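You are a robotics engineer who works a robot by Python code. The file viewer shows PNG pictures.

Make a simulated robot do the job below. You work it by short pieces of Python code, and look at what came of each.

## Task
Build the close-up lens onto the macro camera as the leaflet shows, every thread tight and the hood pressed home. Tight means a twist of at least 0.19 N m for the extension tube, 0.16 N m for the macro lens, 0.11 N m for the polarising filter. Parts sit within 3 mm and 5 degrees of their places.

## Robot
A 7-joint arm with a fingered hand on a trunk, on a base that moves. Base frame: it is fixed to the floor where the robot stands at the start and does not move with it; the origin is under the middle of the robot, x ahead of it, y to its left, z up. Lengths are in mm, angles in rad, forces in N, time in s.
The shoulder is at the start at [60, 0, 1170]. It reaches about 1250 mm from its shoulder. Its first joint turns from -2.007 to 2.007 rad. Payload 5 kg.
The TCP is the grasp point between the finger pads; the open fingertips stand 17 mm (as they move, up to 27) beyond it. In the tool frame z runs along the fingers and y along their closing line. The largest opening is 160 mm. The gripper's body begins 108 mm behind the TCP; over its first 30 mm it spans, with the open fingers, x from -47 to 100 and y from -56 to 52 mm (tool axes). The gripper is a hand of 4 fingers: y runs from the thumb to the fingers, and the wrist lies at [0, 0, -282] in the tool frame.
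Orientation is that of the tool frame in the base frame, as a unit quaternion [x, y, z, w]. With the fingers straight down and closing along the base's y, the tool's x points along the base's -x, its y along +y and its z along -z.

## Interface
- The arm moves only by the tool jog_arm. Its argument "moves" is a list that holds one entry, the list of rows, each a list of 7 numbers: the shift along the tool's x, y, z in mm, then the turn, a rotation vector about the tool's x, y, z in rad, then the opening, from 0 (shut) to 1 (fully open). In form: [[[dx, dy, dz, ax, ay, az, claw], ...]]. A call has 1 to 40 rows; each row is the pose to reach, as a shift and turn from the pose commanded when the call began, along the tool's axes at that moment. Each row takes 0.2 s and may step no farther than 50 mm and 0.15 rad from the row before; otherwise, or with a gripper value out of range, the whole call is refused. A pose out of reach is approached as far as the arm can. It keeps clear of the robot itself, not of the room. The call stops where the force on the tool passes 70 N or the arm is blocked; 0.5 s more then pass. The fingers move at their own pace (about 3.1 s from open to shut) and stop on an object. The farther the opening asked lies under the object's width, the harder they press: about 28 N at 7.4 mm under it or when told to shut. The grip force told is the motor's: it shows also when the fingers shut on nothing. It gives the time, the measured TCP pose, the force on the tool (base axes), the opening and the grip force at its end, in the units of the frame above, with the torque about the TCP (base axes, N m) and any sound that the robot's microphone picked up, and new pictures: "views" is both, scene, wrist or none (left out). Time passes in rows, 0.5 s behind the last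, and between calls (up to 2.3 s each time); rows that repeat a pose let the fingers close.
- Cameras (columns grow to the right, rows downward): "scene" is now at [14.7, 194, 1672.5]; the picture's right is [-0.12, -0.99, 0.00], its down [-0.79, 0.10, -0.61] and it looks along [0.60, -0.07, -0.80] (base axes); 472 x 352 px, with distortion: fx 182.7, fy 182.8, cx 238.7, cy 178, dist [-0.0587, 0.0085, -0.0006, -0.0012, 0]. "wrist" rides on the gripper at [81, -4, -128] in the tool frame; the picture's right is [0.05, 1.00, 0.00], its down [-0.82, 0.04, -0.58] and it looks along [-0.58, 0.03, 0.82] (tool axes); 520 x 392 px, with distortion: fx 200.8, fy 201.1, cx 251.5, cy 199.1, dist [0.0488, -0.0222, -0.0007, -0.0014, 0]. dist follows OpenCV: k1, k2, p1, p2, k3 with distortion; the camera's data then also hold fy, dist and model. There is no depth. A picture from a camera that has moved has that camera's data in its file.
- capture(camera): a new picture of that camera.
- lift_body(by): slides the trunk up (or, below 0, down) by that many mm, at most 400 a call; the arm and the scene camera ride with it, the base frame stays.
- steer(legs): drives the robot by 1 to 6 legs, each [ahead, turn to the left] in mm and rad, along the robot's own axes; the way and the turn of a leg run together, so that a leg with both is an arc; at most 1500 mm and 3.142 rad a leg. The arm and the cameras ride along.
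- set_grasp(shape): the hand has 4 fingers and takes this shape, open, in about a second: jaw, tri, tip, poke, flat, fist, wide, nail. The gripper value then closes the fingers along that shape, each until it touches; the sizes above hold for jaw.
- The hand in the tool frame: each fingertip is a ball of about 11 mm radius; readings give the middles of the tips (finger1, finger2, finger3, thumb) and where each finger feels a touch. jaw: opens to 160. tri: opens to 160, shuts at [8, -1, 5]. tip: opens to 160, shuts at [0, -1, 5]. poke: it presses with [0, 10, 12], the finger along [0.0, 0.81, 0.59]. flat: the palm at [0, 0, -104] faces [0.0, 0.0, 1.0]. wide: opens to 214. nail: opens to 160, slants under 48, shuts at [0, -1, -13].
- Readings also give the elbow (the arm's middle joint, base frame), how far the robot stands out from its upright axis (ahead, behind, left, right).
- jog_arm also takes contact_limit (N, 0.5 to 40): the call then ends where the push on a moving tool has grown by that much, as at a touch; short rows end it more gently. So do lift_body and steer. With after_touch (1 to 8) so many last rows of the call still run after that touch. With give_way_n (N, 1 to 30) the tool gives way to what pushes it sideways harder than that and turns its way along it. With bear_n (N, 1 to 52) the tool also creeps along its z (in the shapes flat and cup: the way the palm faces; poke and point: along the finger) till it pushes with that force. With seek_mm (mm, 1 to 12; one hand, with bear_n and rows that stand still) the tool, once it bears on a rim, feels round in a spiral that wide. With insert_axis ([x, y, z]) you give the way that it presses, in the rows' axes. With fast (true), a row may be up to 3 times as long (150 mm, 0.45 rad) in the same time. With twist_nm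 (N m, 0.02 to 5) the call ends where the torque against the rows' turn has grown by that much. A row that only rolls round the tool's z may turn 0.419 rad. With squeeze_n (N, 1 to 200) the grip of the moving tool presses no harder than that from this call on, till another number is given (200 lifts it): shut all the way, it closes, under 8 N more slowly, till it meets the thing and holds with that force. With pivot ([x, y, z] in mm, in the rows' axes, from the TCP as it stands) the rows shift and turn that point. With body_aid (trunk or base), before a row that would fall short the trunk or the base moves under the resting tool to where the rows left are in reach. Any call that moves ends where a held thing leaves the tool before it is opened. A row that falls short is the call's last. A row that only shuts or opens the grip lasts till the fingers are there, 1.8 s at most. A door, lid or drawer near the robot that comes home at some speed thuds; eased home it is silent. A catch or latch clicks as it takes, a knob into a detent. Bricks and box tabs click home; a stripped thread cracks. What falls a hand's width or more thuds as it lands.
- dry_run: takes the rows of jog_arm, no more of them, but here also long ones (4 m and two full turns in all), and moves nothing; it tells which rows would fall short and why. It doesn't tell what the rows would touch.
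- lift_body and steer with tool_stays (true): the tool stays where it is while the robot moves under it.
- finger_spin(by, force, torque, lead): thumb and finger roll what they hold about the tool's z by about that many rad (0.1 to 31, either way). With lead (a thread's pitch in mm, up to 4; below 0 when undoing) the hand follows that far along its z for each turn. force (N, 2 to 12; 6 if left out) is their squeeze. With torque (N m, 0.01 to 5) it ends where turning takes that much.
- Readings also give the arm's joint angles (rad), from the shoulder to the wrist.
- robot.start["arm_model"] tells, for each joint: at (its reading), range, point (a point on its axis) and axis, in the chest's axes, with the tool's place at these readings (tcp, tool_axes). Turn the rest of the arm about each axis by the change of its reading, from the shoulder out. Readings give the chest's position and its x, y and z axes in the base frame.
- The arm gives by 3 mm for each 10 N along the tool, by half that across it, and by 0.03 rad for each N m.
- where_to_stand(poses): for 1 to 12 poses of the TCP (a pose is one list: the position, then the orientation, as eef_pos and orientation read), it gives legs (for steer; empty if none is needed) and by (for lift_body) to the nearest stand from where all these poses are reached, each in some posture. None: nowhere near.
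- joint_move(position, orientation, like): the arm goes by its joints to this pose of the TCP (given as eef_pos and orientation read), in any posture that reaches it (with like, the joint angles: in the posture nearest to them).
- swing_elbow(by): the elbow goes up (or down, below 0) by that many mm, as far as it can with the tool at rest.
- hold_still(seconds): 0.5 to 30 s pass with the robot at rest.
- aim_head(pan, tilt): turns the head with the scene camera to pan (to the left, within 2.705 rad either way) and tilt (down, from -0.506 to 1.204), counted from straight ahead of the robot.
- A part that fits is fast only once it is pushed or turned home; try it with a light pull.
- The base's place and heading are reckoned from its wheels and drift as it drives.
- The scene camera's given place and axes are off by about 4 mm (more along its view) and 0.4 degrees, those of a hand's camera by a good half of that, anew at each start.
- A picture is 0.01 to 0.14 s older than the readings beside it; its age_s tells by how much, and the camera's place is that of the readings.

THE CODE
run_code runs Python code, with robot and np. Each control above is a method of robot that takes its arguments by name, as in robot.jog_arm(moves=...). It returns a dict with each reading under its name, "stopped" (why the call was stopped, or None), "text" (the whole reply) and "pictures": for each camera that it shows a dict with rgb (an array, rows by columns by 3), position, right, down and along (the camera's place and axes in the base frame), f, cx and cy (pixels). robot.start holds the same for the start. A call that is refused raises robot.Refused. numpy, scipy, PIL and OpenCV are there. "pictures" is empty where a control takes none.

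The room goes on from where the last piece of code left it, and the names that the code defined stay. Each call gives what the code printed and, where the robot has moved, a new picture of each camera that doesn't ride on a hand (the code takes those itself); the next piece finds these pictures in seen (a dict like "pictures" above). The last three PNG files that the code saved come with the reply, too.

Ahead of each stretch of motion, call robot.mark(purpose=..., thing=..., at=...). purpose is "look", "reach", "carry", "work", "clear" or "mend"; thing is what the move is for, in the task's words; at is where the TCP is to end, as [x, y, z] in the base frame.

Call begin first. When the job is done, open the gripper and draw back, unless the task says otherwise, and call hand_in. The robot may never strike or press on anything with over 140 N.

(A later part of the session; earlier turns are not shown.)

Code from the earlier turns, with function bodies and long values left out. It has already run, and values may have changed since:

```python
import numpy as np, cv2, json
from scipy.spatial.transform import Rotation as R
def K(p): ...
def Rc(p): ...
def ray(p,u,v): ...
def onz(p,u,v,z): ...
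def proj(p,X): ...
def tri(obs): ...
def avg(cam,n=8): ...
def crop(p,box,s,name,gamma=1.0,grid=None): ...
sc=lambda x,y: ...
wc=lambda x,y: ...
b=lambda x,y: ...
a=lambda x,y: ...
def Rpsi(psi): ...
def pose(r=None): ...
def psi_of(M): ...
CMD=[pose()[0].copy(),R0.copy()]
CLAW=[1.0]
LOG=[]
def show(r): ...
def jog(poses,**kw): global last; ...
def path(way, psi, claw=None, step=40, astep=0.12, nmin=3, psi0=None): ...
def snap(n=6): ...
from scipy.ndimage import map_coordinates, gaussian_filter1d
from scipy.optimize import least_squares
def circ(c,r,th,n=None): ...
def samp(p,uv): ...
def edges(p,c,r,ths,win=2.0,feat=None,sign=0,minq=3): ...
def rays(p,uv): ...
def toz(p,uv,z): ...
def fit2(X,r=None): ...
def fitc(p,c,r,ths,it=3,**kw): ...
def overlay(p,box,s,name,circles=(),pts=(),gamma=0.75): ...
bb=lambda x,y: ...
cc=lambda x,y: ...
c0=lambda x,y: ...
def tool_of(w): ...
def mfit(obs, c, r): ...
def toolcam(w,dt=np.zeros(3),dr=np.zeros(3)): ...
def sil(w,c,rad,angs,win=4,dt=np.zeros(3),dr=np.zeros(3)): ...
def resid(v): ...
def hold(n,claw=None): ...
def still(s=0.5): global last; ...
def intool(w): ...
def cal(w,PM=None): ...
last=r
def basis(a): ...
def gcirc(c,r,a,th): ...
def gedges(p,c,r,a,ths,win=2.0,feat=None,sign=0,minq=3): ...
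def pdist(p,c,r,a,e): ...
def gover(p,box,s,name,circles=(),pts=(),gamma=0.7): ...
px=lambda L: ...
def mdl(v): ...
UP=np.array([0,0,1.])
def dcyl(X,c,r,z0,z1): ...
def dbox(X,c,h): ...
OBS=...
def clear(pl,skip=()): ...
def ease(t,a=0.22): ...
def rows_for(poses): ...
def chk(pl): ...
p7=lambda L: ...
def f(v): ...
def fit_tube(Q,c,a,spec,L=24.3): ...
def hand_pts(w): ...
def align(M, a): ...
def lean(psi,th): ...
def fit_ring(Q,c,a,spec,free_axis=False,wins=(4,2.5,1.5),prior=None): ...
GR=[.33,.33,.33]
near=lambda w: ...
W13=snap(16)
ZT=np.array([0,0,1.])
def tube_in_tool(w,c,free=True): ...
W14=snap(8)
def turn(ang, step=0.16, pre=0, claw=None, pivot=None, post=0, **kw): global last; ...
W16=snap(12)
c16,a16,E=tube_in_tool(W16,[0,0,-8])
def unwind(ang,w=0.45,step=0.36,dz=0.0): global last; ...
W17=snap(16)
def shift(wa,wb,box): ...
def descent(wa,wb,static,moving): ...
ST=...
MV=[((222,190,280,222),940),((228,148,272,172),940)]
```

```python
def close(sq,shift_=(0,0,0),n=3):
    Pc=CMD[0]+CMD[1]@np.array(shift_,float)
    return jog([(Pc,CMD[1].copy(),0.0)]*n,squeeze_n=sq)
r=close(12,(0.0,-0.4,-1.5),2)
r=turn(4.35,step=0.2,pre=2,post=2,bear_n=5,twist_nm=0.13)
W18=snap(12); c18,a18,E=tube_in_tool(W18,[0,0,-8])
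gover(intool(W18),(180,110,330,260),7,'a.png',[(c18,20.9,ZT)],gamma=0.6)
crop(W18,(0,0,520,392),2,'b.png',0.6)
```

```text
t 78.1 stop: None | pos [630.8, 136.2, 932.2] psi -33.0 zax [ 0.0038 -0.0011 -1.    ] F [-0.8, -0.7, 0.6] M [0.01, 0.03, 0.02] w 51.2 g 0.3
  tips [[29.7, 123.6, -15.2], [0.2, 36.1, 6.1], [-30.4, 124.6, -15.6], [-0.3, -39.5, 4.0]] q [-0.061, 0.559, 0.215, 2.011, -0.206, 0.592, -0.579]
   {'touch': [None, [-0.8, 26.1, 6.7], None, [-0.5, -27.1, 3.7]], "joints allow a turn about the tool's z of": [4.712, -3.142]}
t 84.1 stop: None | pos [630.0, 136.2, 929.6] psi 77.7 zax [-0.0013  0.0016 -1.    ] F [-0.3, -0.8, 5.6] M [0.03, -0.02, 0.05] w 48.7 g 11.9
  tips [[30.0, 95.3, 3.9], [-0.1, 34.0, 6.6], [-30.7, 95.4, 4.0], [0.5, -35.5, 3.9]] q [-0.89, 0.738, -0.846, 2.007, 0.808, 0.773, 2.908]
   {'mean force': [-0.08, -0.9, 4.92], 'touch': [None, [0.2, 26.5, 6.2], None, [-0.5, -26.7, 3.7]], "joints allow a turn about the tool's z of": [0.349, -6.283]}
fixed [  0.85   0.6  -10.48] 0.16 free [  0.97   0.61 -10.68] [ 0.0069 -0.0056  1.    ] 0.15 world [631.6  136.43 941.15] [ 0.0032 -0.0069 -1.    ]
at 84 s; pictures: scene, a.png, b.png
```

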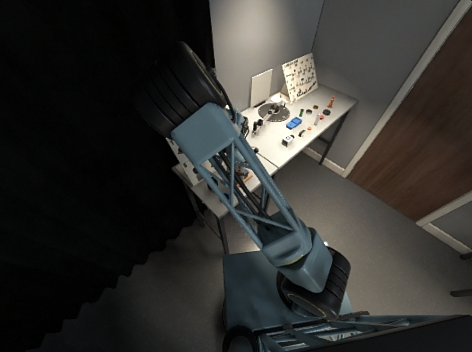

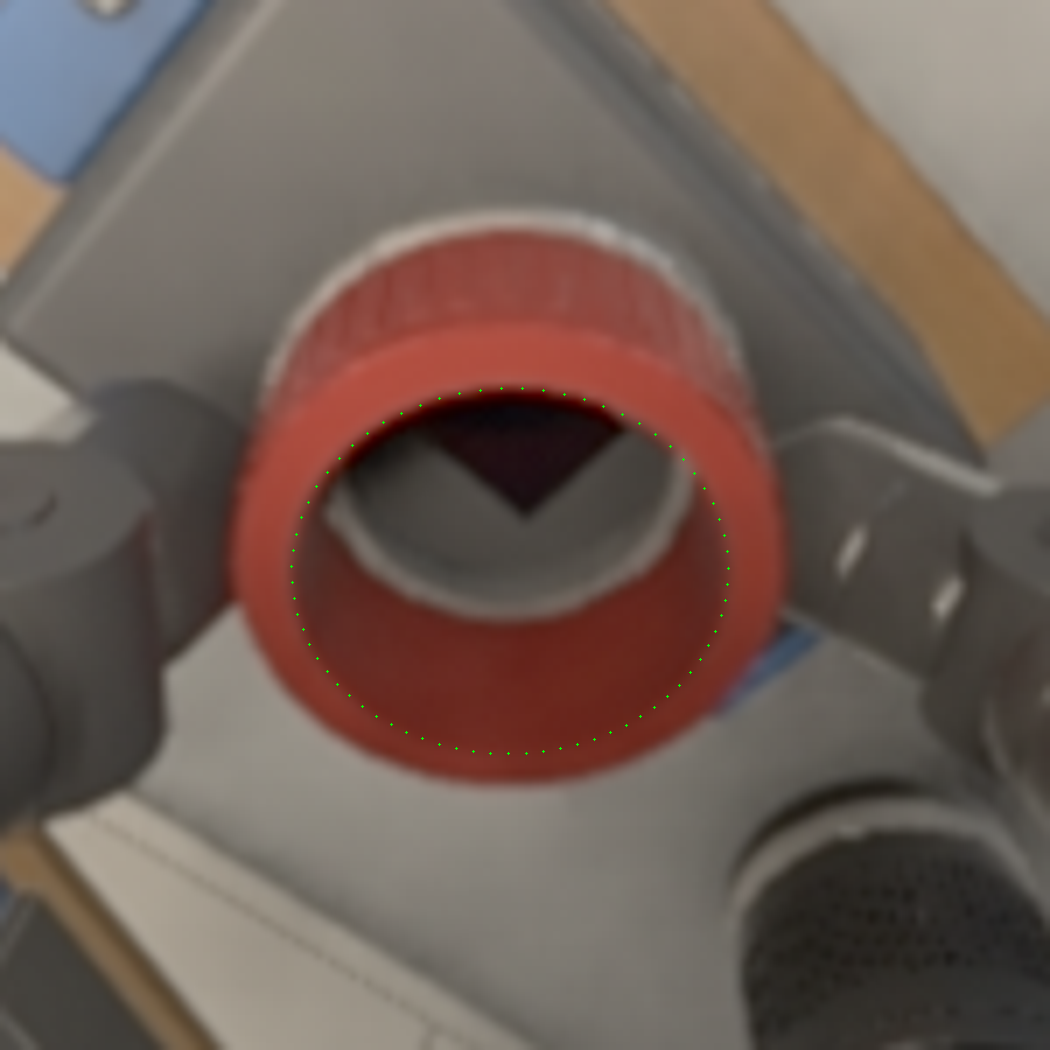

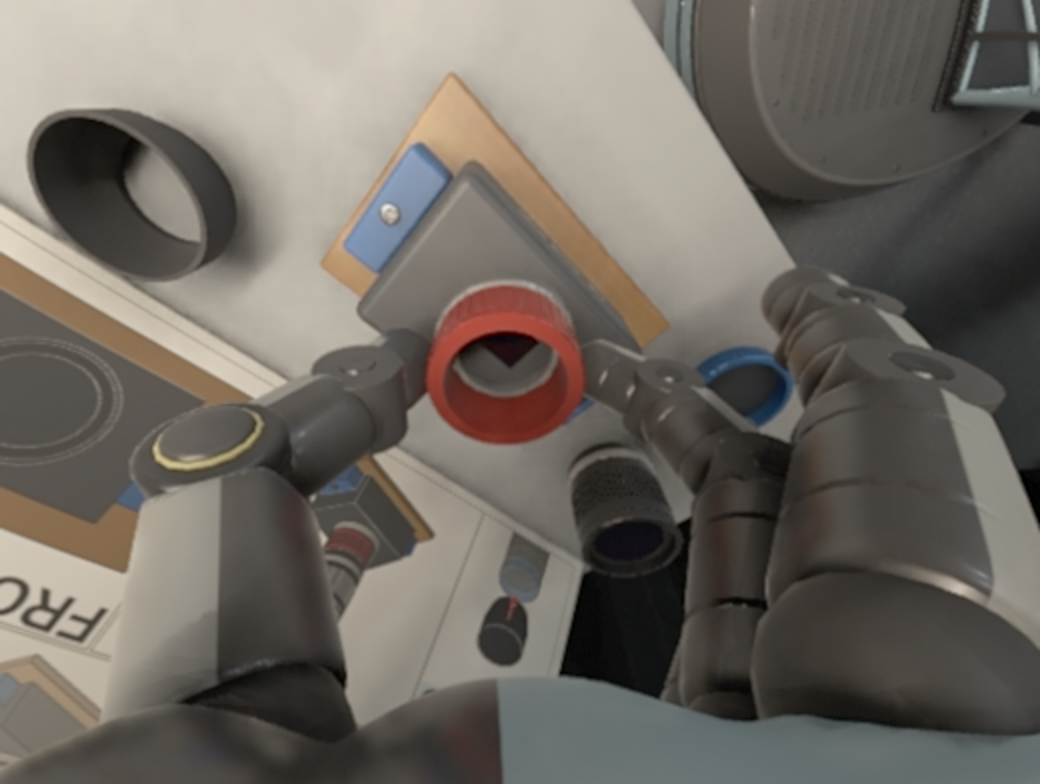

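```python
def descent2(wa,wb,static,moving,verbose=True):
    # coarse-to-fine: warp b onto a by the camera poses, then register small patches
    Ca=cal(wa); Cb=cal(wb); Ra=Rc(Cb); ob=Cb['position']
    ga=wa['rgb'].mean(2); gb=wb['rgb'].mean(2)
    def cam(v):
        q=dict(Cb); q['position']=ob+v[:3]; q['right'],q['down'],q['along']=Ra@R.from_rotvec(v[3:6]).as_matrix().T; return q
    from scipy.ndimage import gaussian_filter
    def prep(L):
        out=[]
        for (x0,y0,x1,y1),z in L:
            uu,vv=np.meshgrid(np.arange(x0,x1),np.arange(y0,y1)); uv=np.c_[uu.ravel(),vv.ravel()].astype(float); out.append((uv,toz(Ca,uv,z)))
        return out
    S=prep(static); Mv=prep(moving); v=np.zeros(6)
    nz=lambda a:(a-a.mean())/(a.std()+1e-6)
    for sg in (2.0,0.8):
        A=gaussian_filter(ga,sg);B=gaussian_filter(gb,sg)
        def res(q,uv,X):
            u=proj(q,X); return nz(map_coordinates(B,[u[:,1],u[:,0]],order=1))-nz(A[uv[:,1].astype(int),uv[:,0].astype(int)])
        o=least_squares(lambda v:np.concatenate([res(cam(v),uv,X) for uv,X in S]),v,x_scale=[1,1,1,.005,.005,.005],diff_step=None,loss='soft_l1',f_scale=0.2); v=o.x
    q=cam(v); print('camera corr',v.round(4),'res',np.std(o.fun).round(3))
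    for uv,X in Mv:
        o=least_squares(lambda d:res(q,uv,X+[0,0,d[0]]+d[1]*np.array(Ca['right'])),[0.01,0.01]); print('  dz %.2f side %.2f'%tuple(o.x),'res',np.std(o.fun).round(3))
crop(W16,(100,20,380,300),4,'a.png',0.6)
```

```text
at 84 s; pictures: a.png
```

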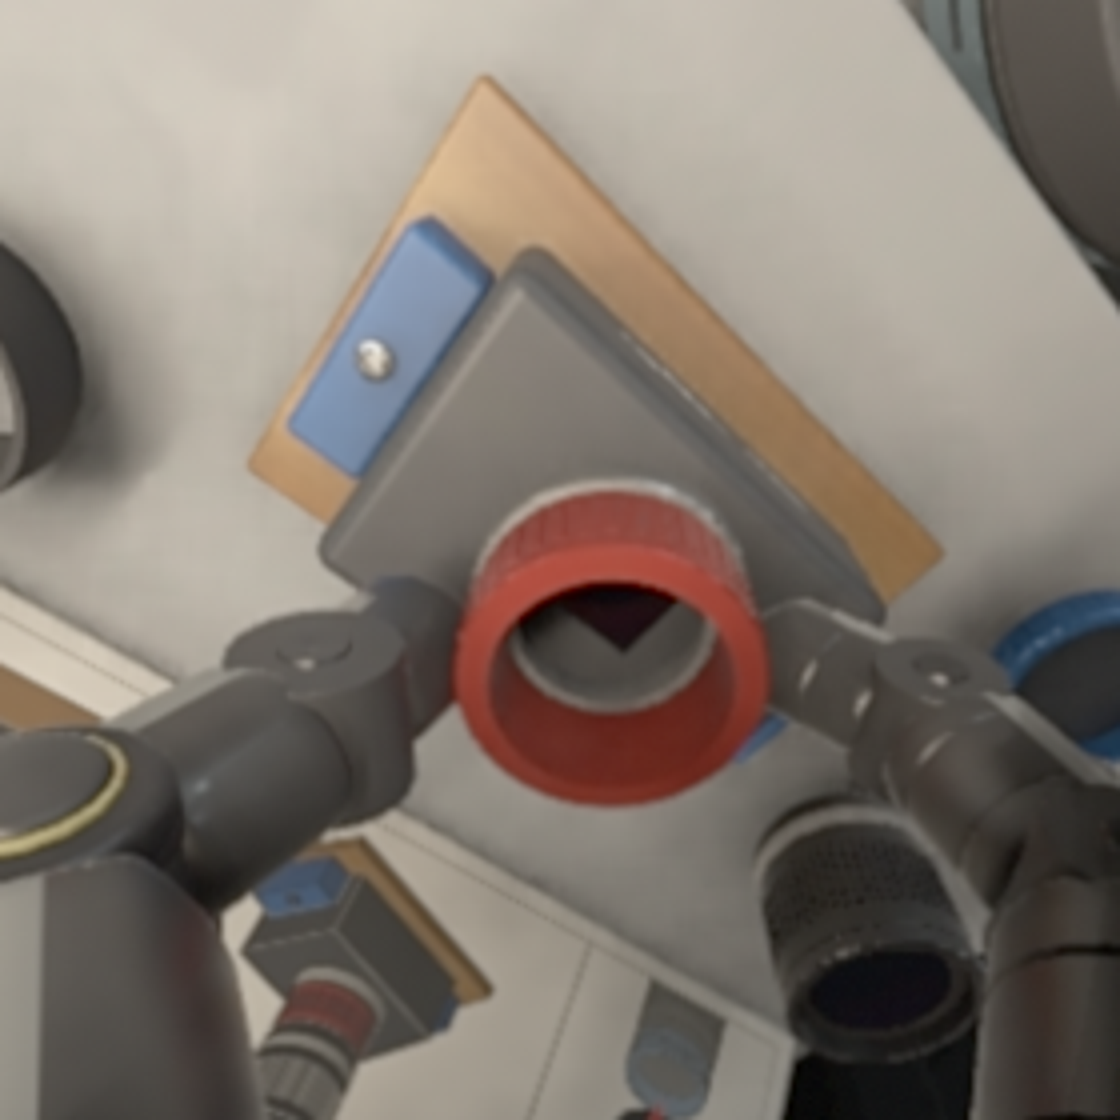

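```python
B4=lambda x0,y0,x1,y1:(100+x0//4,20+y0//4,100+x1//4,20+y1//4)
ST2=[(B4(450,60,520,130),855),(B4(240,430,290,490),855),(B4(345,330,405,390),883),(B4(900,510,960,580),855),(B4(305,520,360,575),900),(B4(590,620,660,665),890),(B4(760,800,860,900),865),(B4(790,1000,900,1070),918),((20,55,110,135),875),(B4(490,260,570,330),902)]
MV2=[(B4(520,770,700,820),940),(B4(570,565,660,600),940)]
descent2(W16,W18,ST2,MV2)
ST1=[(b_,z) for b_,z in ST if b_[1]!=190]
descent2(W13,W17,ST1,[((230,200,275,222),940),((235,150,268,168),940)])
C16=cal(W16); C18=cal(W18); C17=cal(W17)
crop(W18,(275,210,350,300),12,'a.png',0.5)
crop(W17,(335,0,485,60),8,'b.png',0.5)
```

```text
camera corr [-1.2394e+00 -6.1840e-01 -1.2006e+00 -8.0000e-04 -1.6000e-03 -1.5000e-03] res 0.148
  dz -0.90 side 0.22 res 0.103
  dz -1.24 side 0.24 res 0.041
camera corr [ 3.6530e-01  1.0752e+00  1.0599e+00  1.2000e-03  6.9000e-03 -5.0000e-04] res 0.247
  dz 0.33 side 0.16 res 0.044
  dz 0.79 side 0.03 res 0.211
at 84 s; pictures: a.png, b.png
```

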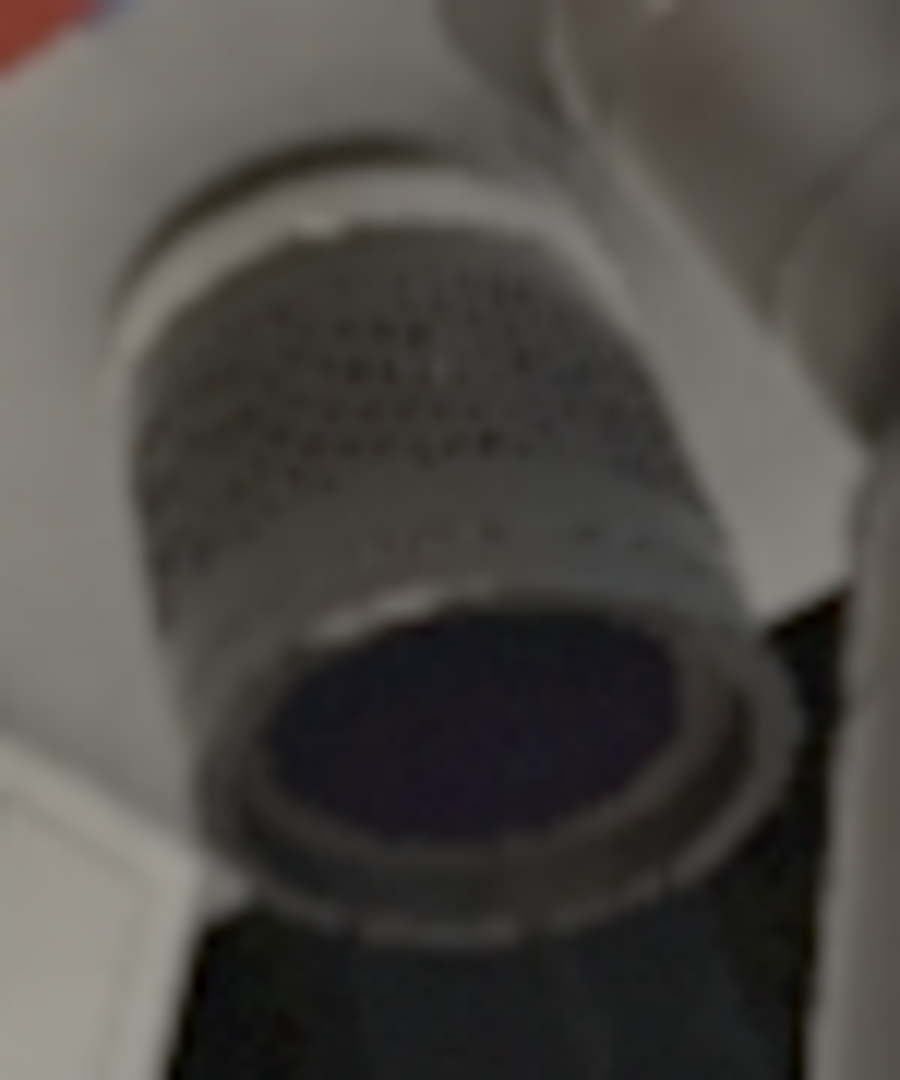

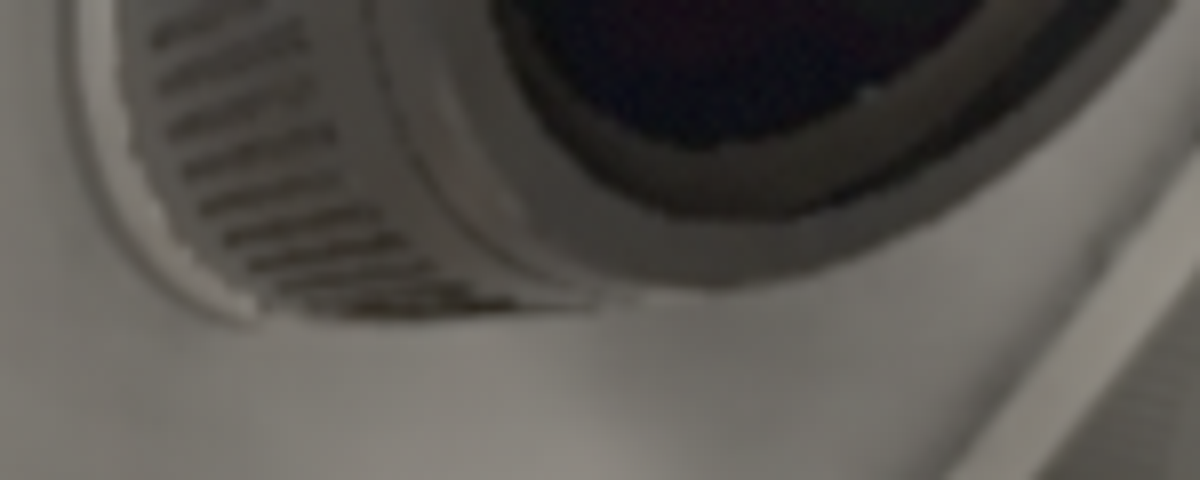

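```python
l18=np.array([(275+x/12-.5,210+y/12-.5) for x,y in [(190,785),(215,855),(300,920),(440,950),(580,933),(700,880),(785,790),(803,715),(775,645)]])
l17=np.array([(335+x/8-.5,y/8-.5) for x,y in [(600,270),(680,290),(760,286),(860,252),(960,197),(1070,112),(1170,15)]])
s18=np.array([(275+x/12-.5,210+y/12-.5) for x,y in [(115,335),(160,262),(250,192),(370,165),(480,177),(570,215)]])
s17=np.array([(335+x/8-.5,y/8-.5) for x,y in [(78,20),(85,110),(125,205),(185,275),(245,317)]])
o=least_squares(lambda v:np.r_[pdist(C18,v[:3],v[3],UP,l18),pdist(C17,v[:3],v[3],UP,l17),pdist(C18,[v[0],v[1],v[4]],v[5],UP,s18),pdist(C17,[v[0],v[1],v[4]],v[5],UP,s17)],[581,271,920,27,862,29])
LN=o.x.copy(); print(LN.round(2),np.std(o.fun))
OBS['lens']=lambda X:dcyl(X,LN[:2],30,850,LN[2])
for d in range(70,-50,-15): print(d,clear([(np.array([631,136.5,927.]),Rpsi(np.radians(d)),c) for c in (0,0.45)])['lens'])
```

```text
[581.96 268.92 918.36  28.01 866.05  27.54] 0.4181168906903352
70 (37.4, 0)
55 (14.4, 0)
40 (2.0, 0)
25 (5.2, 1)
10 (4.3, 0)
-5 (4.7, 0)
-20 (22.4, 0)
-35 (47.0, 0)
at 84 s; pictures: none, as the robot has not moved
```

```python
r=unwind(4.55,0.42)
W19=snap(10); c19,_,_=tube_in_tool(W19,[0,0,-9])
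descent2(W17,W19,ST1,[((230,200,275,222),940),((235,150,268,168),940)])
r=close(12,(0,0,0),2)
r=turn(4.55,step=0.18,pre=2,bear_n=3,twist_nm=0.13)
W20=snap(12); c20,_,_=tube_in_tool(W20,[0,0,-9])
if r['stopped'] is None: descent2(W16,W20,ST2,MV2)
crop(W20,(180,110,330,260),7,'a.png',0.6)
```

```text
t 89.2 stop: None | pos [630.2, 137.0, 929.0] psi -21.4 zax [ 0.0036 -0.0027 -1.    ] F [0.7, 0.7, -0.1] M [-0.01, 0.0, -0.03] w 67.0 g 0.1
  tips [[30.0, 125.0, -14.9], [0.1, 44.5, 5.4], [-29.4, 123.6, -13.5], [-0.6, -46.1, 4.2]] q [-0.007, 0.572, 0.283, 2.009, -0.276, 0.595, -0.721]
   {"joints allow a turn about the tool's z of": [4.887, -2.967]}
fixed [  0.13  -0.71 -11.42] 0.23 free [  0.39  -0.7  -11.85] [ 0.0114 -0.0046  0.9999] 0.21 world [632.34 137.17 940.21] [-0.0128 -0.0012 -0.9999]
camera corr [-1.2390e-01 -2.3530e+00  1.4776e+00  5.7000e-03 -1.9000e-03  1.0000e-03] res 0.593
  dz 0.51 side -0.05 res 0.109
  dz -0.33 side -0.18 res 0.387
t 90.7 stop: None | pos [630.1, 136.7, 928.5] psi -21.6 zax [ 0.0016 -0.0023 -1.    ] F [-0.1, -1.1, -1.0] M [0.01, 0.0, 0.03] w 49.6 g 12.2
  tips [[29.7, 115.1, -6.4], [-0.3, 33.8, 5.8], [-30.2, 112.6, -5.0], [-0.4, -38.2, 3.0]] q [-0.009, 0.572, 0.281, 2.011, -0.276, 0.593, -0.719]
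   {'mean force': [-0.28, -0.26, 0.17], 'touch': [None, [-1.1, 25.9, 6.8], None, [0.5, -27.5, 3.9]], "joints allow a turn about the tool's z of": [4.887, -2.967]}
t 97.3 stop: None | pos [631.3, 136.4, 926.9] psi 77.4 zax [-0.0016 -0.0013 -1.    ] F [0.5, -2.1, 2.8] M [0.0, 0.01, 0.02] w 49.4 g 12.4
  tips [[29.8, 98.1, 3.5], [-0.3, 35.3, 5.4], [-29.8, 101.8, 2.1], [-0.5, -37.1, 3.4]] q [-0.885, 0.738, -0.838, 2.011, 0.806, 0.763, 2.913]
   {'touch': [None, [0.1, 26.5, 6.5], None, [0.4, -26.8, 4.2]], "joints allow a turn about the tool's z of": [0.349, -6.283]}
fixed [  0.57   0.34 -13.11] 0.16 free [  0.7    0.36 -13.3 ] [ 0.0059 -0.0057  1.    ] 0.15 world [630.66 136.   939.86] [ 0.004  -0.0101 -0.9999]
camera corr [ 0.0185 -0.5217 -0.5355  0.0012 -0.0011  0.0014] res 0.151
  dz -1.49 side 0.18 res 0.095
  dz -1.80 side 0.22 res 0.04
at 97 s; pictures: scene, a.png
```

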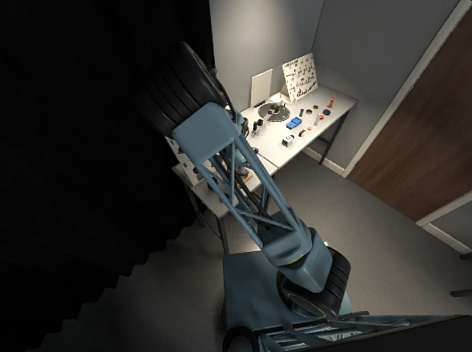

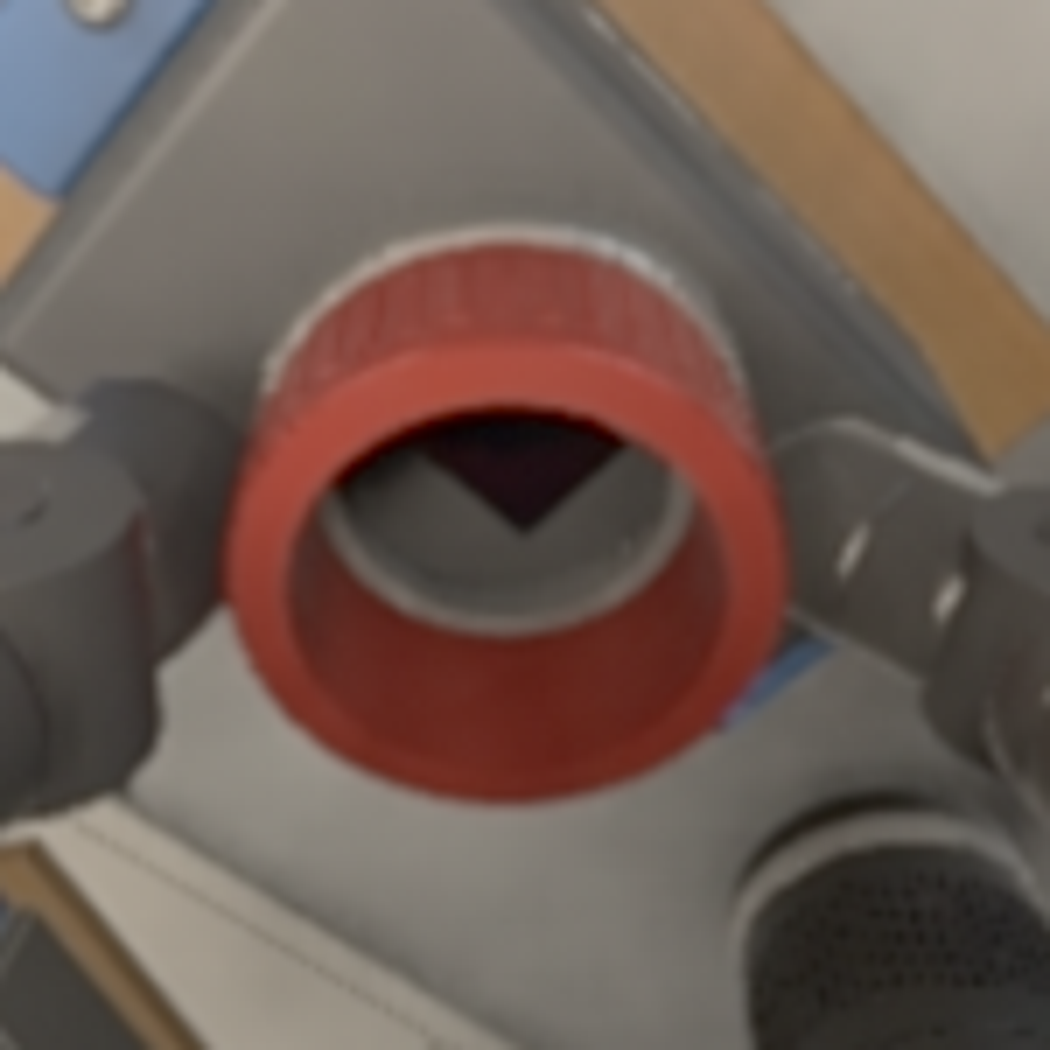

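```python
def stroke(ang=4.55,up=1.5,sq=12,tw=0.13,step=0.18,back=None,w=0.42,bear=2):
    unwind(ang if back is None else back,w)
    close(sq,(0,0,-up),2)
    return turn(ang,step=step,pre=1,bear_n=bear,twist_nm=tw)
r=stroke(up=5)
W21=snap(12); c21,_,_=tube_in_tool(W21,[0,0,-9])
if r['stopped'] is None: descent2(W16,W21,ST2,MV2)
crop(W21,(180,110,330,260),7,'a.png',0.6)
```

```text
t 102.0 stop: None | pos [631.1, 137.8, 924.4] psi -21.5 zax [ 0.0016 -0.0023 -1.    ] F [-0.5, 0.6, -0.2] M [0.01, -0.01, -0.03] w 67.6 g 0.1
  tips [[30.1, 124.0, -15.0], [0.1, 44.3, 6.0], [-29.3, 124.3, -14.8], [0.5, -45.9, 4.1]] q [-0.002, 0.579, 0.29, 2.009, -0.291, 0.593, -0.703]
   {"joints allow a turn about the tool's z of": [4.887, -2.967]}
t 102.8 stop: None | pos [630.7, 137.4, 928.3] psi -21.8 zax [ 8.0e-04 -6.3e-03 -1.0e+00] F [0.6, -0.5, -1.1] M [0.0, -0.01, -0.02] w 53.0 g 0.0
  tips [[30.1, 124.0, -15.0], [0.5, 35.7, 6.2], [-29.3, 124.3, -14.8], [0.3, -38.7, 3.4]] q [0.002, 0.571, 0.293, 2.007, -0.286, 0.602, -0.705]
   {'touch': [None, None, None, [-0.9, -26.7, 3.9]], "joints allow a turn about the tool's z of": [4.887, -2.967]}
t 109.2 stop: None | pos [630.7, 136.1, 930.1] psi 77.5 zax [ 0.0038 -0.0047 -1.    ] F [-1.3, -4.3, 1.6] M [-0.03, 0.06, 0.02] w 47.9 g 12.5
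  tips [[30.3, 96.0, 5.3], [0.1, 33.7, 6.0], [-30.2, 94.4, 5.2], [0.3, -35.7, 3.7]] q [-0.88, 0.728, -0.827, 2.012, 0.792, 0.752, 2.925]
   {'touch': [None, [0.6, 27.2, 6.3], None, [0.7, -25.7, 3.6]], "joints allow a turn about the tool's z of": [0.349, -6.283]}
fixed [  0.85   0.45 -10.17] 0.16 free [  0.93   0.45 -10.3 ] [ 4.9e-03 -9.0e-04  1.0e+00] 0.16 world [631.93 135.26 938.89] [ 0.006 -0.007 -1.   ]
camera corr [-1.1359e+00  5.1580e-01 -1.3360e-01 -7.0000e-04  9.0000e-04  2.0000e-04] res 0.138
  dz -2.13 side 0.46 res 0.132
  dz -2.42 side 0.00 res 0.033
at 109 s; pictures: scene, a.png
```

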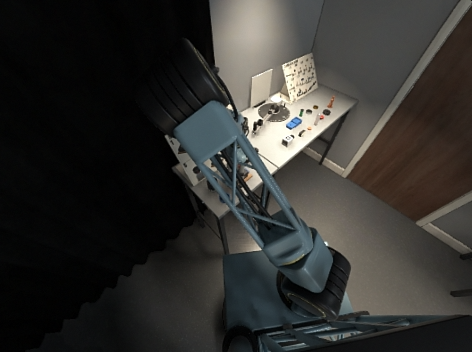

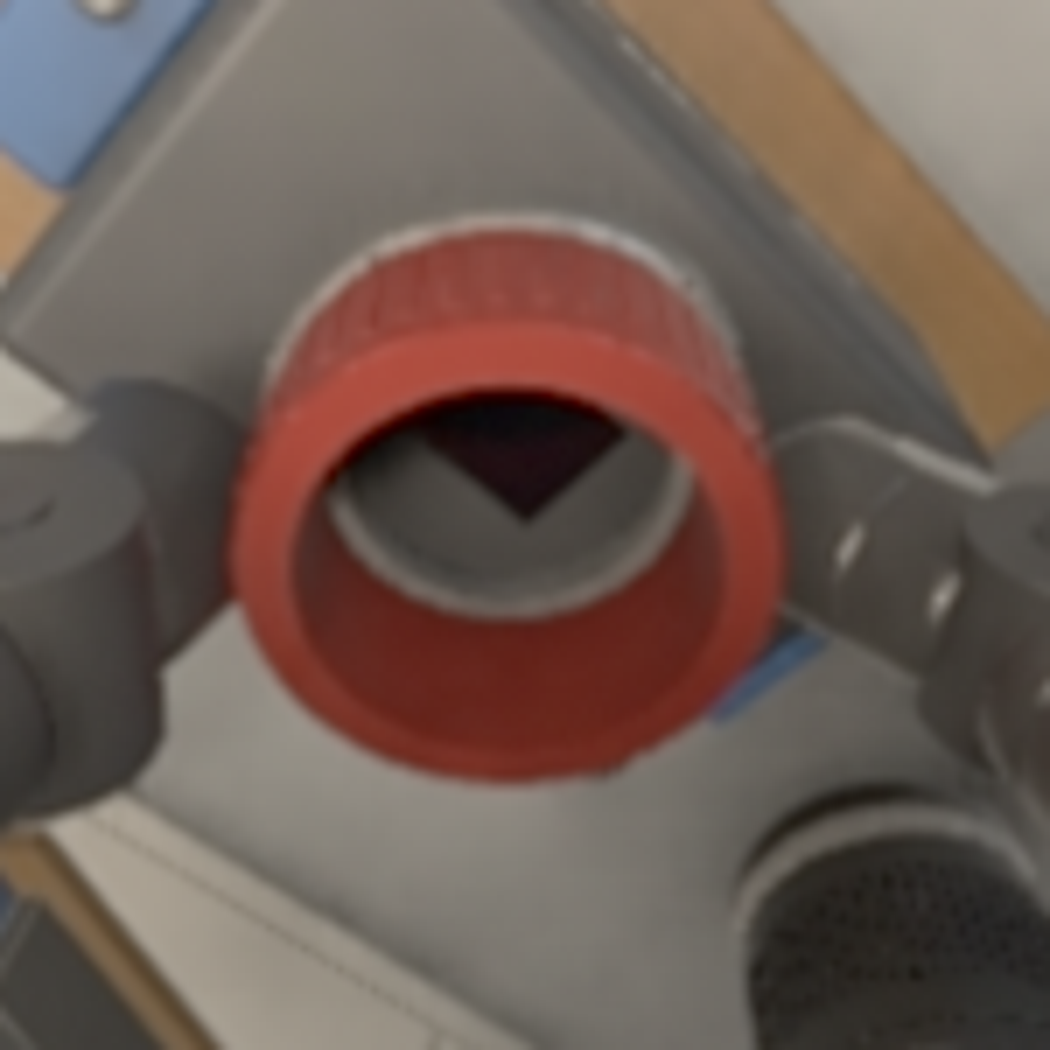

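```python
def stroke(ang=4.55,up=1.5,sq=12,tw=0.13,step=0.18,back=None,w=0.42,bear=2,dxy=(0,0),nclose=3):
    unwind(ang if back is None else back,w)
    close(sq,CMD[1].T@np.array([dxy[0],dxy[1],up]),nclose)
    return turn(ang,step=step,pre=1,bear_n=bear,twist_nm=tw)
r=stroke(up=1.5,dxy=(-0.2,-0.8),step=0.16)
W22=snap(12); c22,_,_=tube_in_tool(W22,[0,0,-9])
if r['stopped'] is None: descent2(W16,W22,ST2,MV2)
crop(W22,(180,110,330,260),7,'a.png',0.6)
```

```text
t 114.7 stop: None | pos [631.0, 137.7, 928.9] psi -21.2 zax [ 0.0012 -0.0043 -1.    ] F [-0.4, -0.6, 0.5] M [0.0, -0.03, 0.02] w 66.8 g 0.0
  tips [[30.0, 124.7, -14.8], [-0.4, 44.4, 5.3], [-30.6, 124.9, -15.5], [-0.3, -46.0, 4.3]] q [-0.038, 0.567, 0.246, 2.011, -0.243, 0.59, -0.752]
   {"joints allow a turn about the tool's z of": [4.887, -2.967]}
t 115.7 stop: None | pos [631.2, 136.7, 929.6] psi -21.4 zax [ 0.0016 -0.0023 -1.    ] F [-0.3, -1.2, 1.2] M [-0.03, 0.0, 0.03] w 49.4 g 9.0
  tips [[30.0, 124.7, -14.8], [0.4, 35.3, 6.8], [-30.6, 124.9, -15.5], [0.0, -38.1, 4.1]] q [-0.035, 0.565, 0.244, 2.011, -0.239, 0.592, -0.752]
   {'mean force': [0.08, 0.0, -0.06], 'touch': [None, [-1.0, 26.7, 6.7], None, [1.4, -27.5, 3.4]], "joints allow a turn about the tool's z of": [4.887, -2.967]}
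t 118.2 stop: stopped in row 10: the torque grew by the amount asked; the commanded pose is now the measured one | pos [631.0, 136.3, 929.3] psi -71.8 zax [-0.0016  0.0012 -1.    ] F [0.8, -2.0, 1.2] M [-0.01, -0.02, -0.22] w 48.6 g 12.0
  tips [[30.4, 93.8, 4.3], [-0.4, 34.1, 6.2], [-30.8, 103.5, 1.9], [-0.7, -37.0, 3.7]] q [-0.211, 0.555, 0.028, 2.007, -0.024, 0.581, -0.065]
   {'touch': [None, [-0.1, 26.0, 6.4], None, [-1.0, -27.5, 4.2]], "joints allow a turn about the tool's z of": [4.014, -3.84], 'stopped in row 10': 'the torque grew by the amount asked; the commanded pose is now the measured one'}
fixed [ 0.23 -0.13 -9.1 ] 0.32 free [ 0.5  -0.13 -9.71] [ 0.0217 -0.0043  0.9998] 0.29 world [631.63 137.   939.03] [-0.0127  0.0207 -0.9997]
at 118 s; pictures: scene, a.png
```

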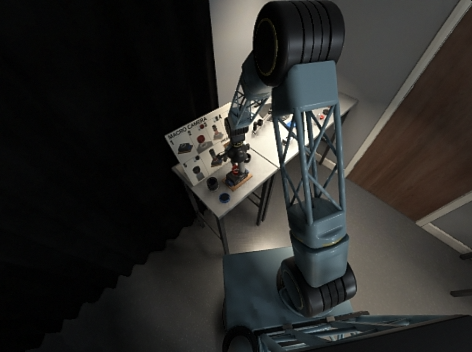

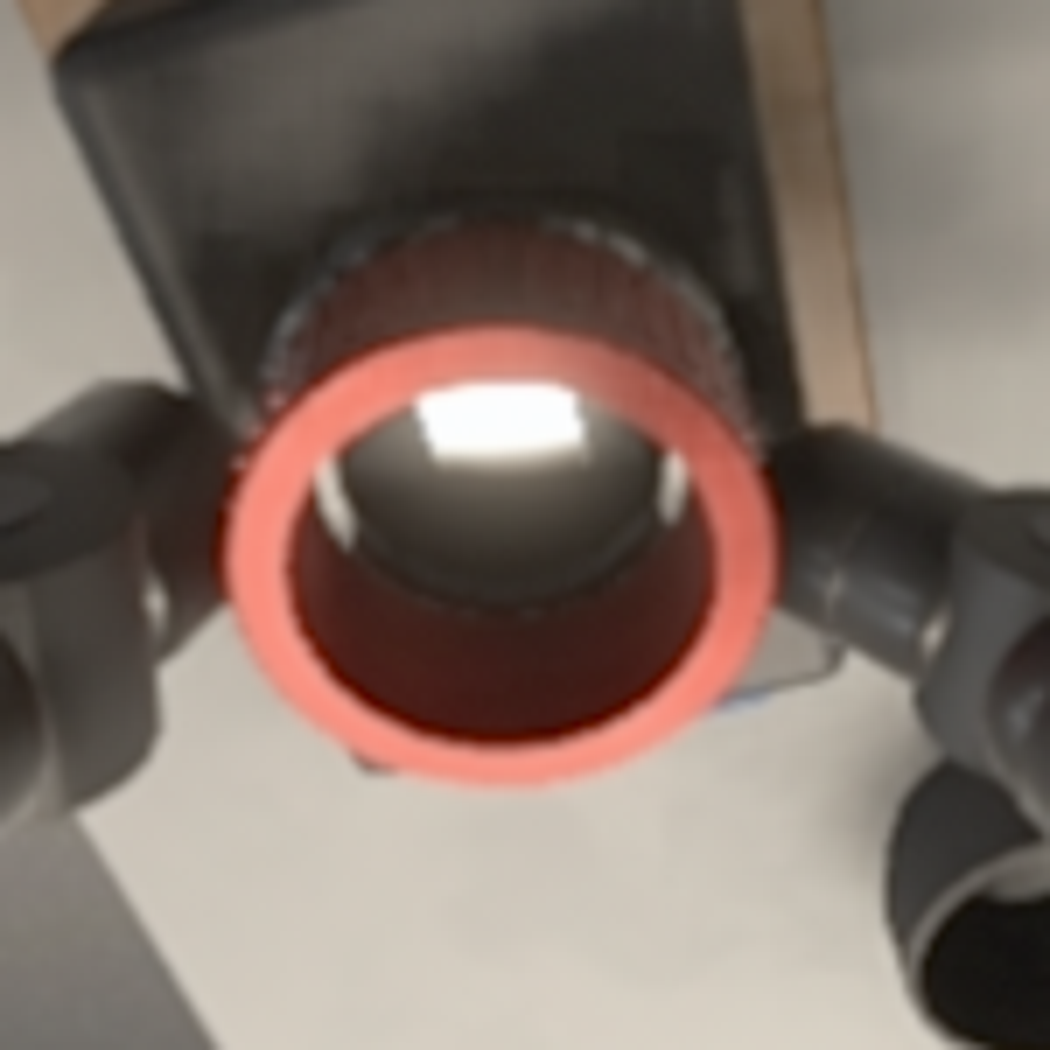

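```python
print(last['text'])
r=turn(0.05,step=0.025)
```

```text
t: 118.2
eef_pos: [631.0, 136.3, 929.3]
orientation: [0.586, 0.81, 0.0, -0.001]
ft_force: [0.8, -2.0, 1.2]
moment: [-0.01, -0.02, -0.22]
width: 48.6
gripper_force: 12.0
shape: tip
fingertips: [[30.4, 93.8, 4.3], [-0.4, 34.1, 6.2], [-30.8, 103.5, 1.9], [-0.7, -37.0, 3.7]]
touch: [-, [-0.1, 26.0, 6.4], -, [-1.0, -27.5, 4.2]]
joint angles: [-0.211, 0.555, 0.028, 2.007, -0.024, 0.581, -0.065]
elbow: [352.2, 64.3, 1573.0]
joints allow a turn about the tool's z of: [4.014, -3.84]
trunk travel left (down, up): [-526.0, 464.0]
robot x, y, heading: [-2.1, 4.0, 0.005]
stands out: [756.0, 310.0, 350.0, 350.0]
chest position: [-0.2, 0.5, 1170.8]
chest axes: [[1.0, 0.0, 0.0], [0.0, 1.0, -0.0003], [0.0, 0.0003, 1.0]]
head pan, tilt: [-0.122, 0.92]
stopped in row 10: the torque grew by the amount asked; the commanded pose is now the measured one
t 119.0 stop: None | pos [631.1, 136.0, 929.3] psi -74.2 zax [-0.0016  0.0012 -1.    ] F [-0.2, -0.5, 0.6] M [-0.03, 0.03, 0.11] w 48.6 g 11.6
  tips [[30.4, 93.8, 4.3], [-0.4, 34.1, 6.2], [-30.8, 103.5, 1.9], [-0.7, -37.0, 3.7]] q [-0.22, 0.555, 0.016, 2.007, -0.014, 0.581, -0.031]
   {'touch': [None, [0.1, 25.5, 6.4], None, [0.3, -27.3, 3.2]], "joints allow a turn about the tool's z of": [4.014, -3.84]}
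at 119 s; pictures: scene
```

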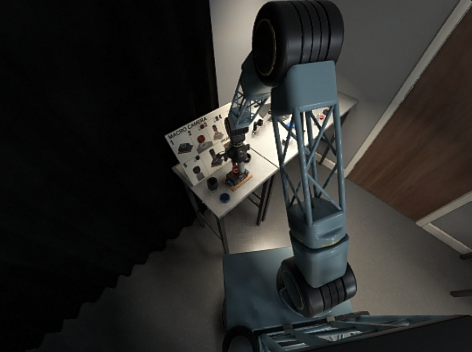

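```python
r=turn(0.028,step=0.014,post=2)
```

```text
t 119.8 stop: None | pos [632.7, 134.7, 929.5] psi -75.0 zax [-0.0032  0.0024 -1.    ] F [0.4, 2.2, -0.3] M [0.02, -0.02, 0.31] w 48.6 g 11.9
  tips [[30.4, 93.8, 4.3], [-0.4, 34.1, 6.2], [-30.8, 103.5, 1.9], [-0.7, -37.0, 3.7]] q [-0.22, 0.555, 0.014, 2.009, -0.009, 0.579, -0.021]
   {'mean force': [-0.13, 2.69, 0.41], 'touch': [None, [-0.8, 26.0, 5.3], None, [1.0, -26.1, 3.5]], "joints allow a turn about the tool's z of": [4.014, -4.014]}
at 120 s; pictures: scene
```

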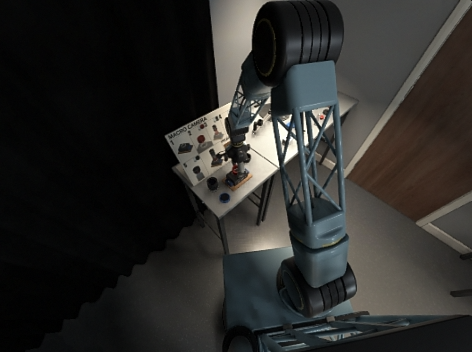

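```python
AX=np.array([631.3,136.3]); TOP=[938.5]
OBS['stack']=lambda X:dcyl(X,AX,28,900,TOP[0])
CMD[0]=np.array([631.5,135.8,929.0])
def travel(way,psi0,psi1,claw,n,t0=0.1,t1=1.0,pre=(),c0=None):
    pp=path(way,0,astep=9,psi0=0,step=1e9,nmin=400); c0=CLAW[0] if c0 is None else c0; out=list(pre)
    for i in range(1,n+1):
        t=i/n; e=ease(t,0.25); 
        # invert the smoothstep used in path()
        u=0.5-np.sin(np.arcsin(1-2*e)/3); P=pp[min(399,max(0,int(round(u*400))-1))][0]
        out.append((P,Rpsi(psi0+(psi1-psi0)*ease((t-t0)/(t1-t0),0.15)),c0+(claw-c0)*min(1,2*t)))
    return out
PL=np.radians(105)
Hl=np.array([LN[0],LN[1],958.])
pl=travel([(CMD[0][0],CMD[0][1],985),(Hl[0],Hl[1],985),Hl],psi_of(CMD[1]),PL,0.52,28,t0=0.05,pre=hold(1,0.45),c0=0.45)
chk(pl); print(clear(pl)); print('grasp',clear([(np.array([LN[0],LN[1],903.]),Rpsi(PL),c) for c in (0,0.5)]))
d=robot.dry_run(moves=[rows_for(pl)])['text']; print(d)
```

```text
rows 29 max step 9.7 max turn 0.140
{'table': (61.8, 0), 'body': (8.2, 0), 'clamps': (33.8, 0), 'board': (56.8, 0), 'hood': (52.3, 0), 'lens': (29.1, 28), 'filter': (70.5, 28), 'leaflet': (41.8, 0), 'gonio': (224.7, 0), 'box': (325.6, 0), 'stack': (7.7, 0)}
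grasp {'table': (35.8, 0), 'body': (61.8, 0), 'clamps': (56.9, 0), 'board': (53.7, 0), 'hood': (179.5, 0), 'lens': (-4.2, 0), 'filter': (16.0, 0), 'leaflet': (36.5, 1), 'gonio': (353.5, 1), 'box': (433.9, 1), 'stack': (74.0, 0)}
every row is in reach
fingertips at the last pose, as now bent (base frame): [[498.0, 215.0, 953.0], [548.0, 260.0, 952.0], [474.0, 270.0, 956.0], [617.0, 279.0, 954.0]]
at 120 s; pictures: scene
```

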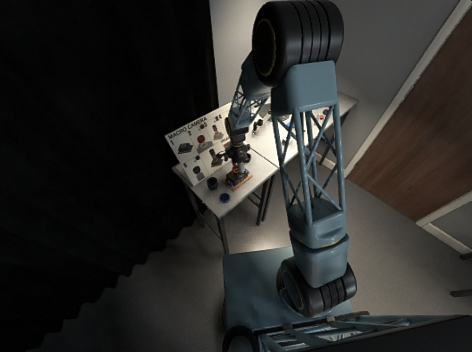

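```python
robot.mark(purpose='reach',thing='macro lens',at=[float(LN[0]),float(LN[1]),903.])
r=jog(pl)
W23=snap(16); C23=cal(W23); print(Hl,tool_of(W23)[0])
gover(C23,(200,100,310,220),10,'a.png',[(LN[:3],28,UP),([LN[0],LN[1],866],27.5,UP)],gamma=0.5)
crop(W23,(0,0,520,392),2,'b.png',0.6)
```

```text
t 127.0 stop: None | pos [582.3, 268.8, 957.1] psi 105.7 zax [-0.0052 -0.0036 -1.    ] F [0.0, 0.3, 0.8] M [-0.01, -0.01, 0.02] w 81.6 g 0.1
  tips [[29.3, 123.8, -15.4], [0.0, 51.4, 5.9], [-30.2, 125.0, -15.3], [0.5, -54.2, 4.2]] q [0.136, 0.653, 0.782, 2.0, -0.663, 0.768, -2.367]
   {"joints allow a turn about the tool's z of": [6.283, -1.047]}
[581.96165236 268.91712791 958.        ] [581.28604296 270.5724268  957.88669994]
at 127 s; pictures: scene, a.png, b.png
```

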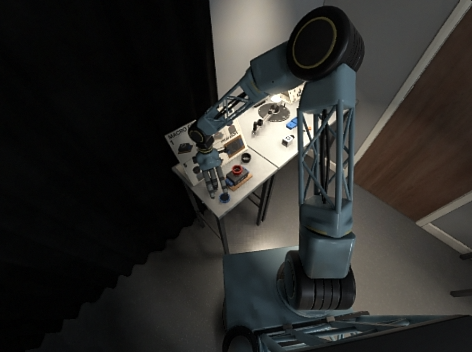

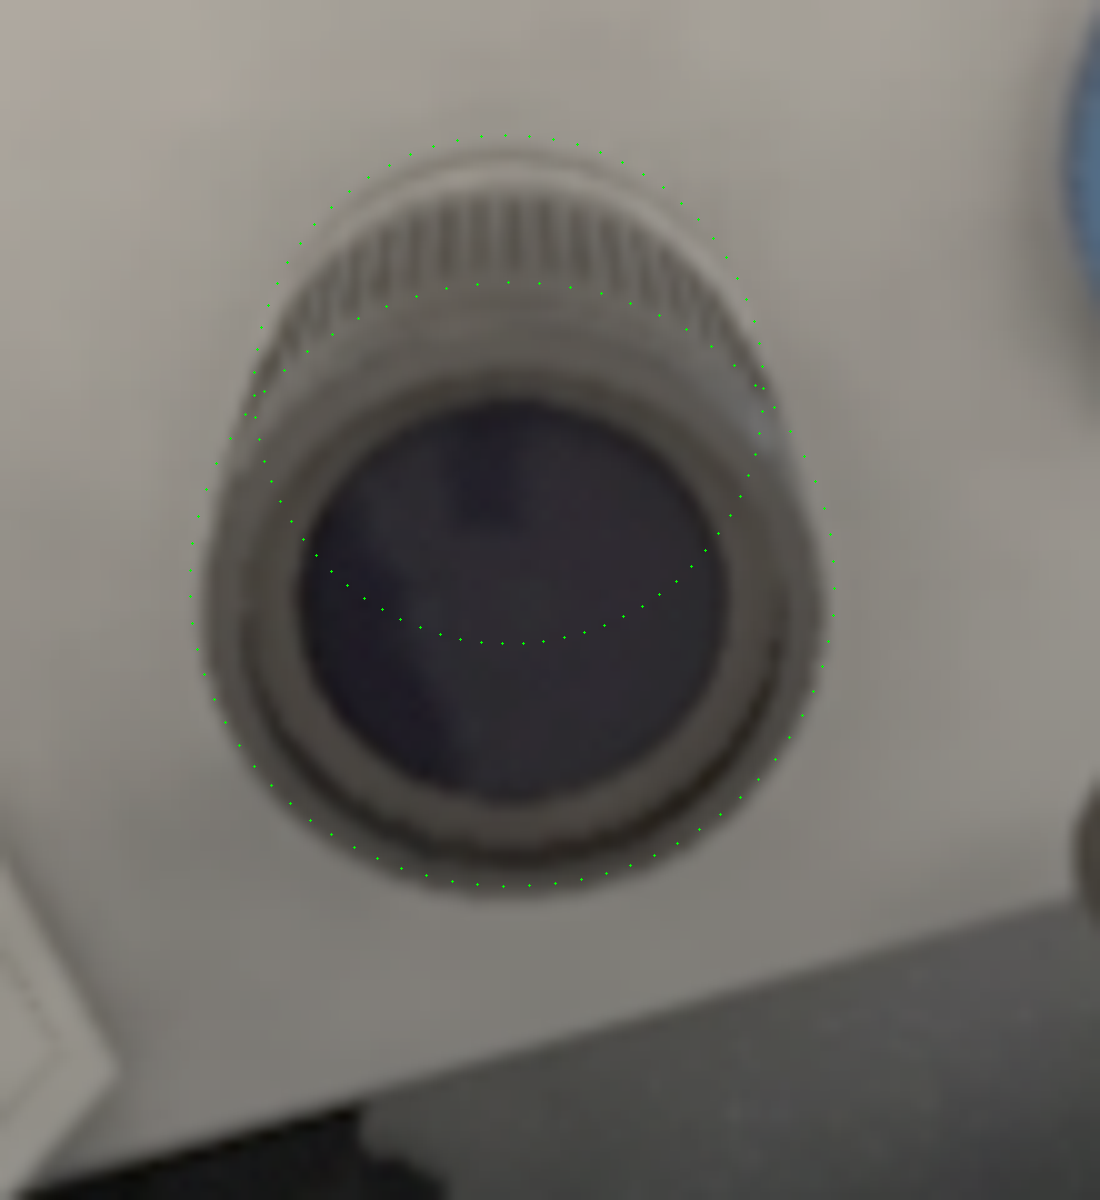

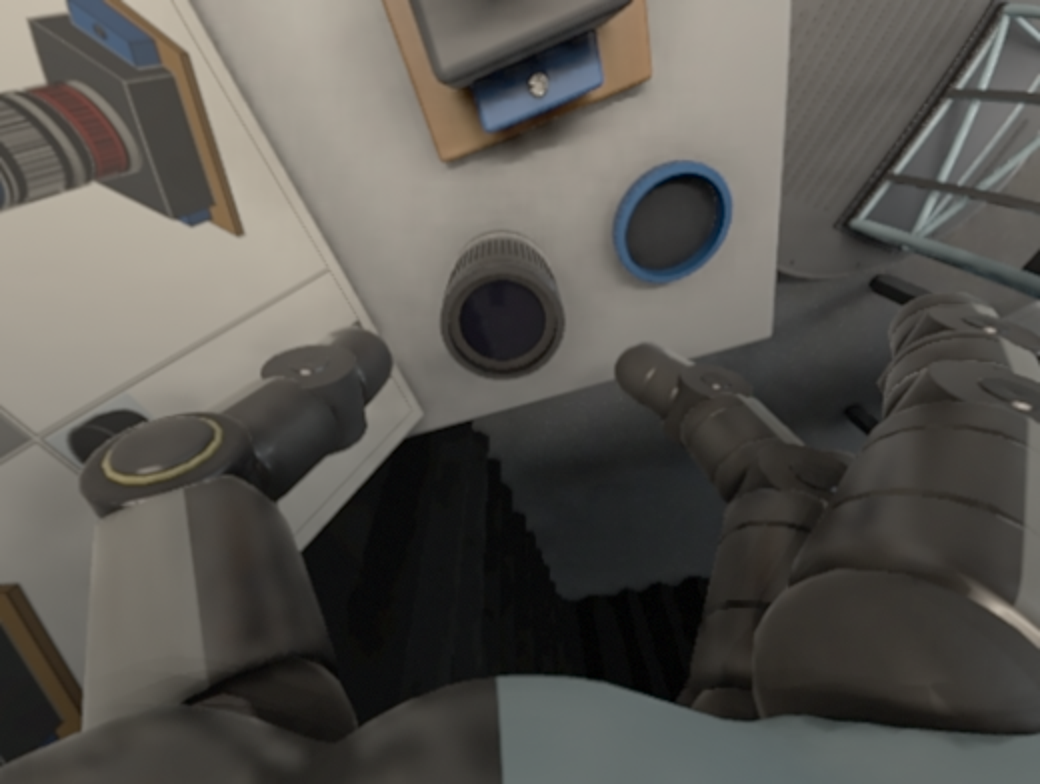

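```python
far=lambda psi,w:np.arange(np.degrees(psi)-w,np.degrees(psi)+w+1,5)
cl,_,sd,El=fit_ring(C23,LN[:3]+1.5*np.array([np.cos(PL),np.sin(PL),0]),UP,[(0,27.2,far(PL,95),GR,1)],wins=(3,2))
def f(v):
    return np.r_[pdist(C18,v[:3],v[3],UP,l18),pdist(C17,v[:3],v[3],UP,l17),pdist(C23,v[:3],v[3],UP,El[0])*0.6]
o=least_squares(f,[*LN[:4]]); print('3 views',o.x.round(2),np.std(o.fun))
for z in (917,918.5,920,921.5): print(z,fit2(toz(C23,El[0],z))[0].round(2))
zt=o.x[2]; v_=fit2(toz(C23,El[0],zt))[0]; RL=v_[2]; LC=np.array([v_[0],v_[1],zt])
P,M=tool_of(W23); rel=M.T@(LC-P); print('in tool',rel)
G=CMD[0]+(LC-P)*[1,1,0]; G[2]=903
pl=[(CMD[0]+(G-CMD[0])*np.array([min(1,2*e),min(1,2*e),e]),Rpsi(PL),0.52-0.05*e) for e in [ease(i/5,.35) for i in range(1,6)]]
r=jog(pl)
W24=snap(12); Q24=intool(W24); P,M=tool_of(W24); print(P)
cl24,_,sd,E=fit_ring(Q24,M.T@(LC-P),ZT,[(0,RL,np.arange(85,276,5),GR,1)],wins=(3,2)); print(cl24,M.T@(LC-P),sd)
o=least_squares(lambda v:np.r_[pdist(cal(W24),v[:3],v[3],UP,E[0]),pdist(C23,v[:3],v[3],UP,El[0])],[*LC,RL]); print('2 views',o.x.round(2))
gover(Q24,(170,110,340,260),7,'a.png',[(cl24,RL,ZT)],E,gamma=0.5)
```

```text
3 views [581.68 269.65 917.74  28.46] 0.39737380731074884
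917 [581.08 271.57  27.65]
918.5 [581.31 270.91  27.4 ]
920 [581.54 270.25  27.15]
921.5 [581.77 269.59  26.9 ]
in tool [-0.79438332 -0.40045535 40.13931083]
t 128.4 stop: None | pos [580.6, 269.5, 903.6] psi 105.4 zax [-0.0052 -0.0036 -1.    ] F [0.1, 0.2, 0.2] M [0.01, 0.01, 0.02] w 75.4 g 0.0
  tips [[29.3, 123.8, -15.4], [-0.8, 48.1, 6.9], [-30.2, 125.0, -15.3], [0.9, -50.2, 4.4]] q [0.077, 0.726, 0.705, 2.012, -0.744, 0.686, -2.299]
   {"joints allow a turn about the tool's z of": [6.283, -1.047]}
[580.05811768 270.73261188 903.70736277]
[ -0.02759949  -0.74149949 -13.40495299] [ -0.14575705  -1.13919406 -14.04425061] 0.11474699552156387
2 views [580.54 272.22 915.23  27.99]
at 128 s; pictures: scene, a.png
```

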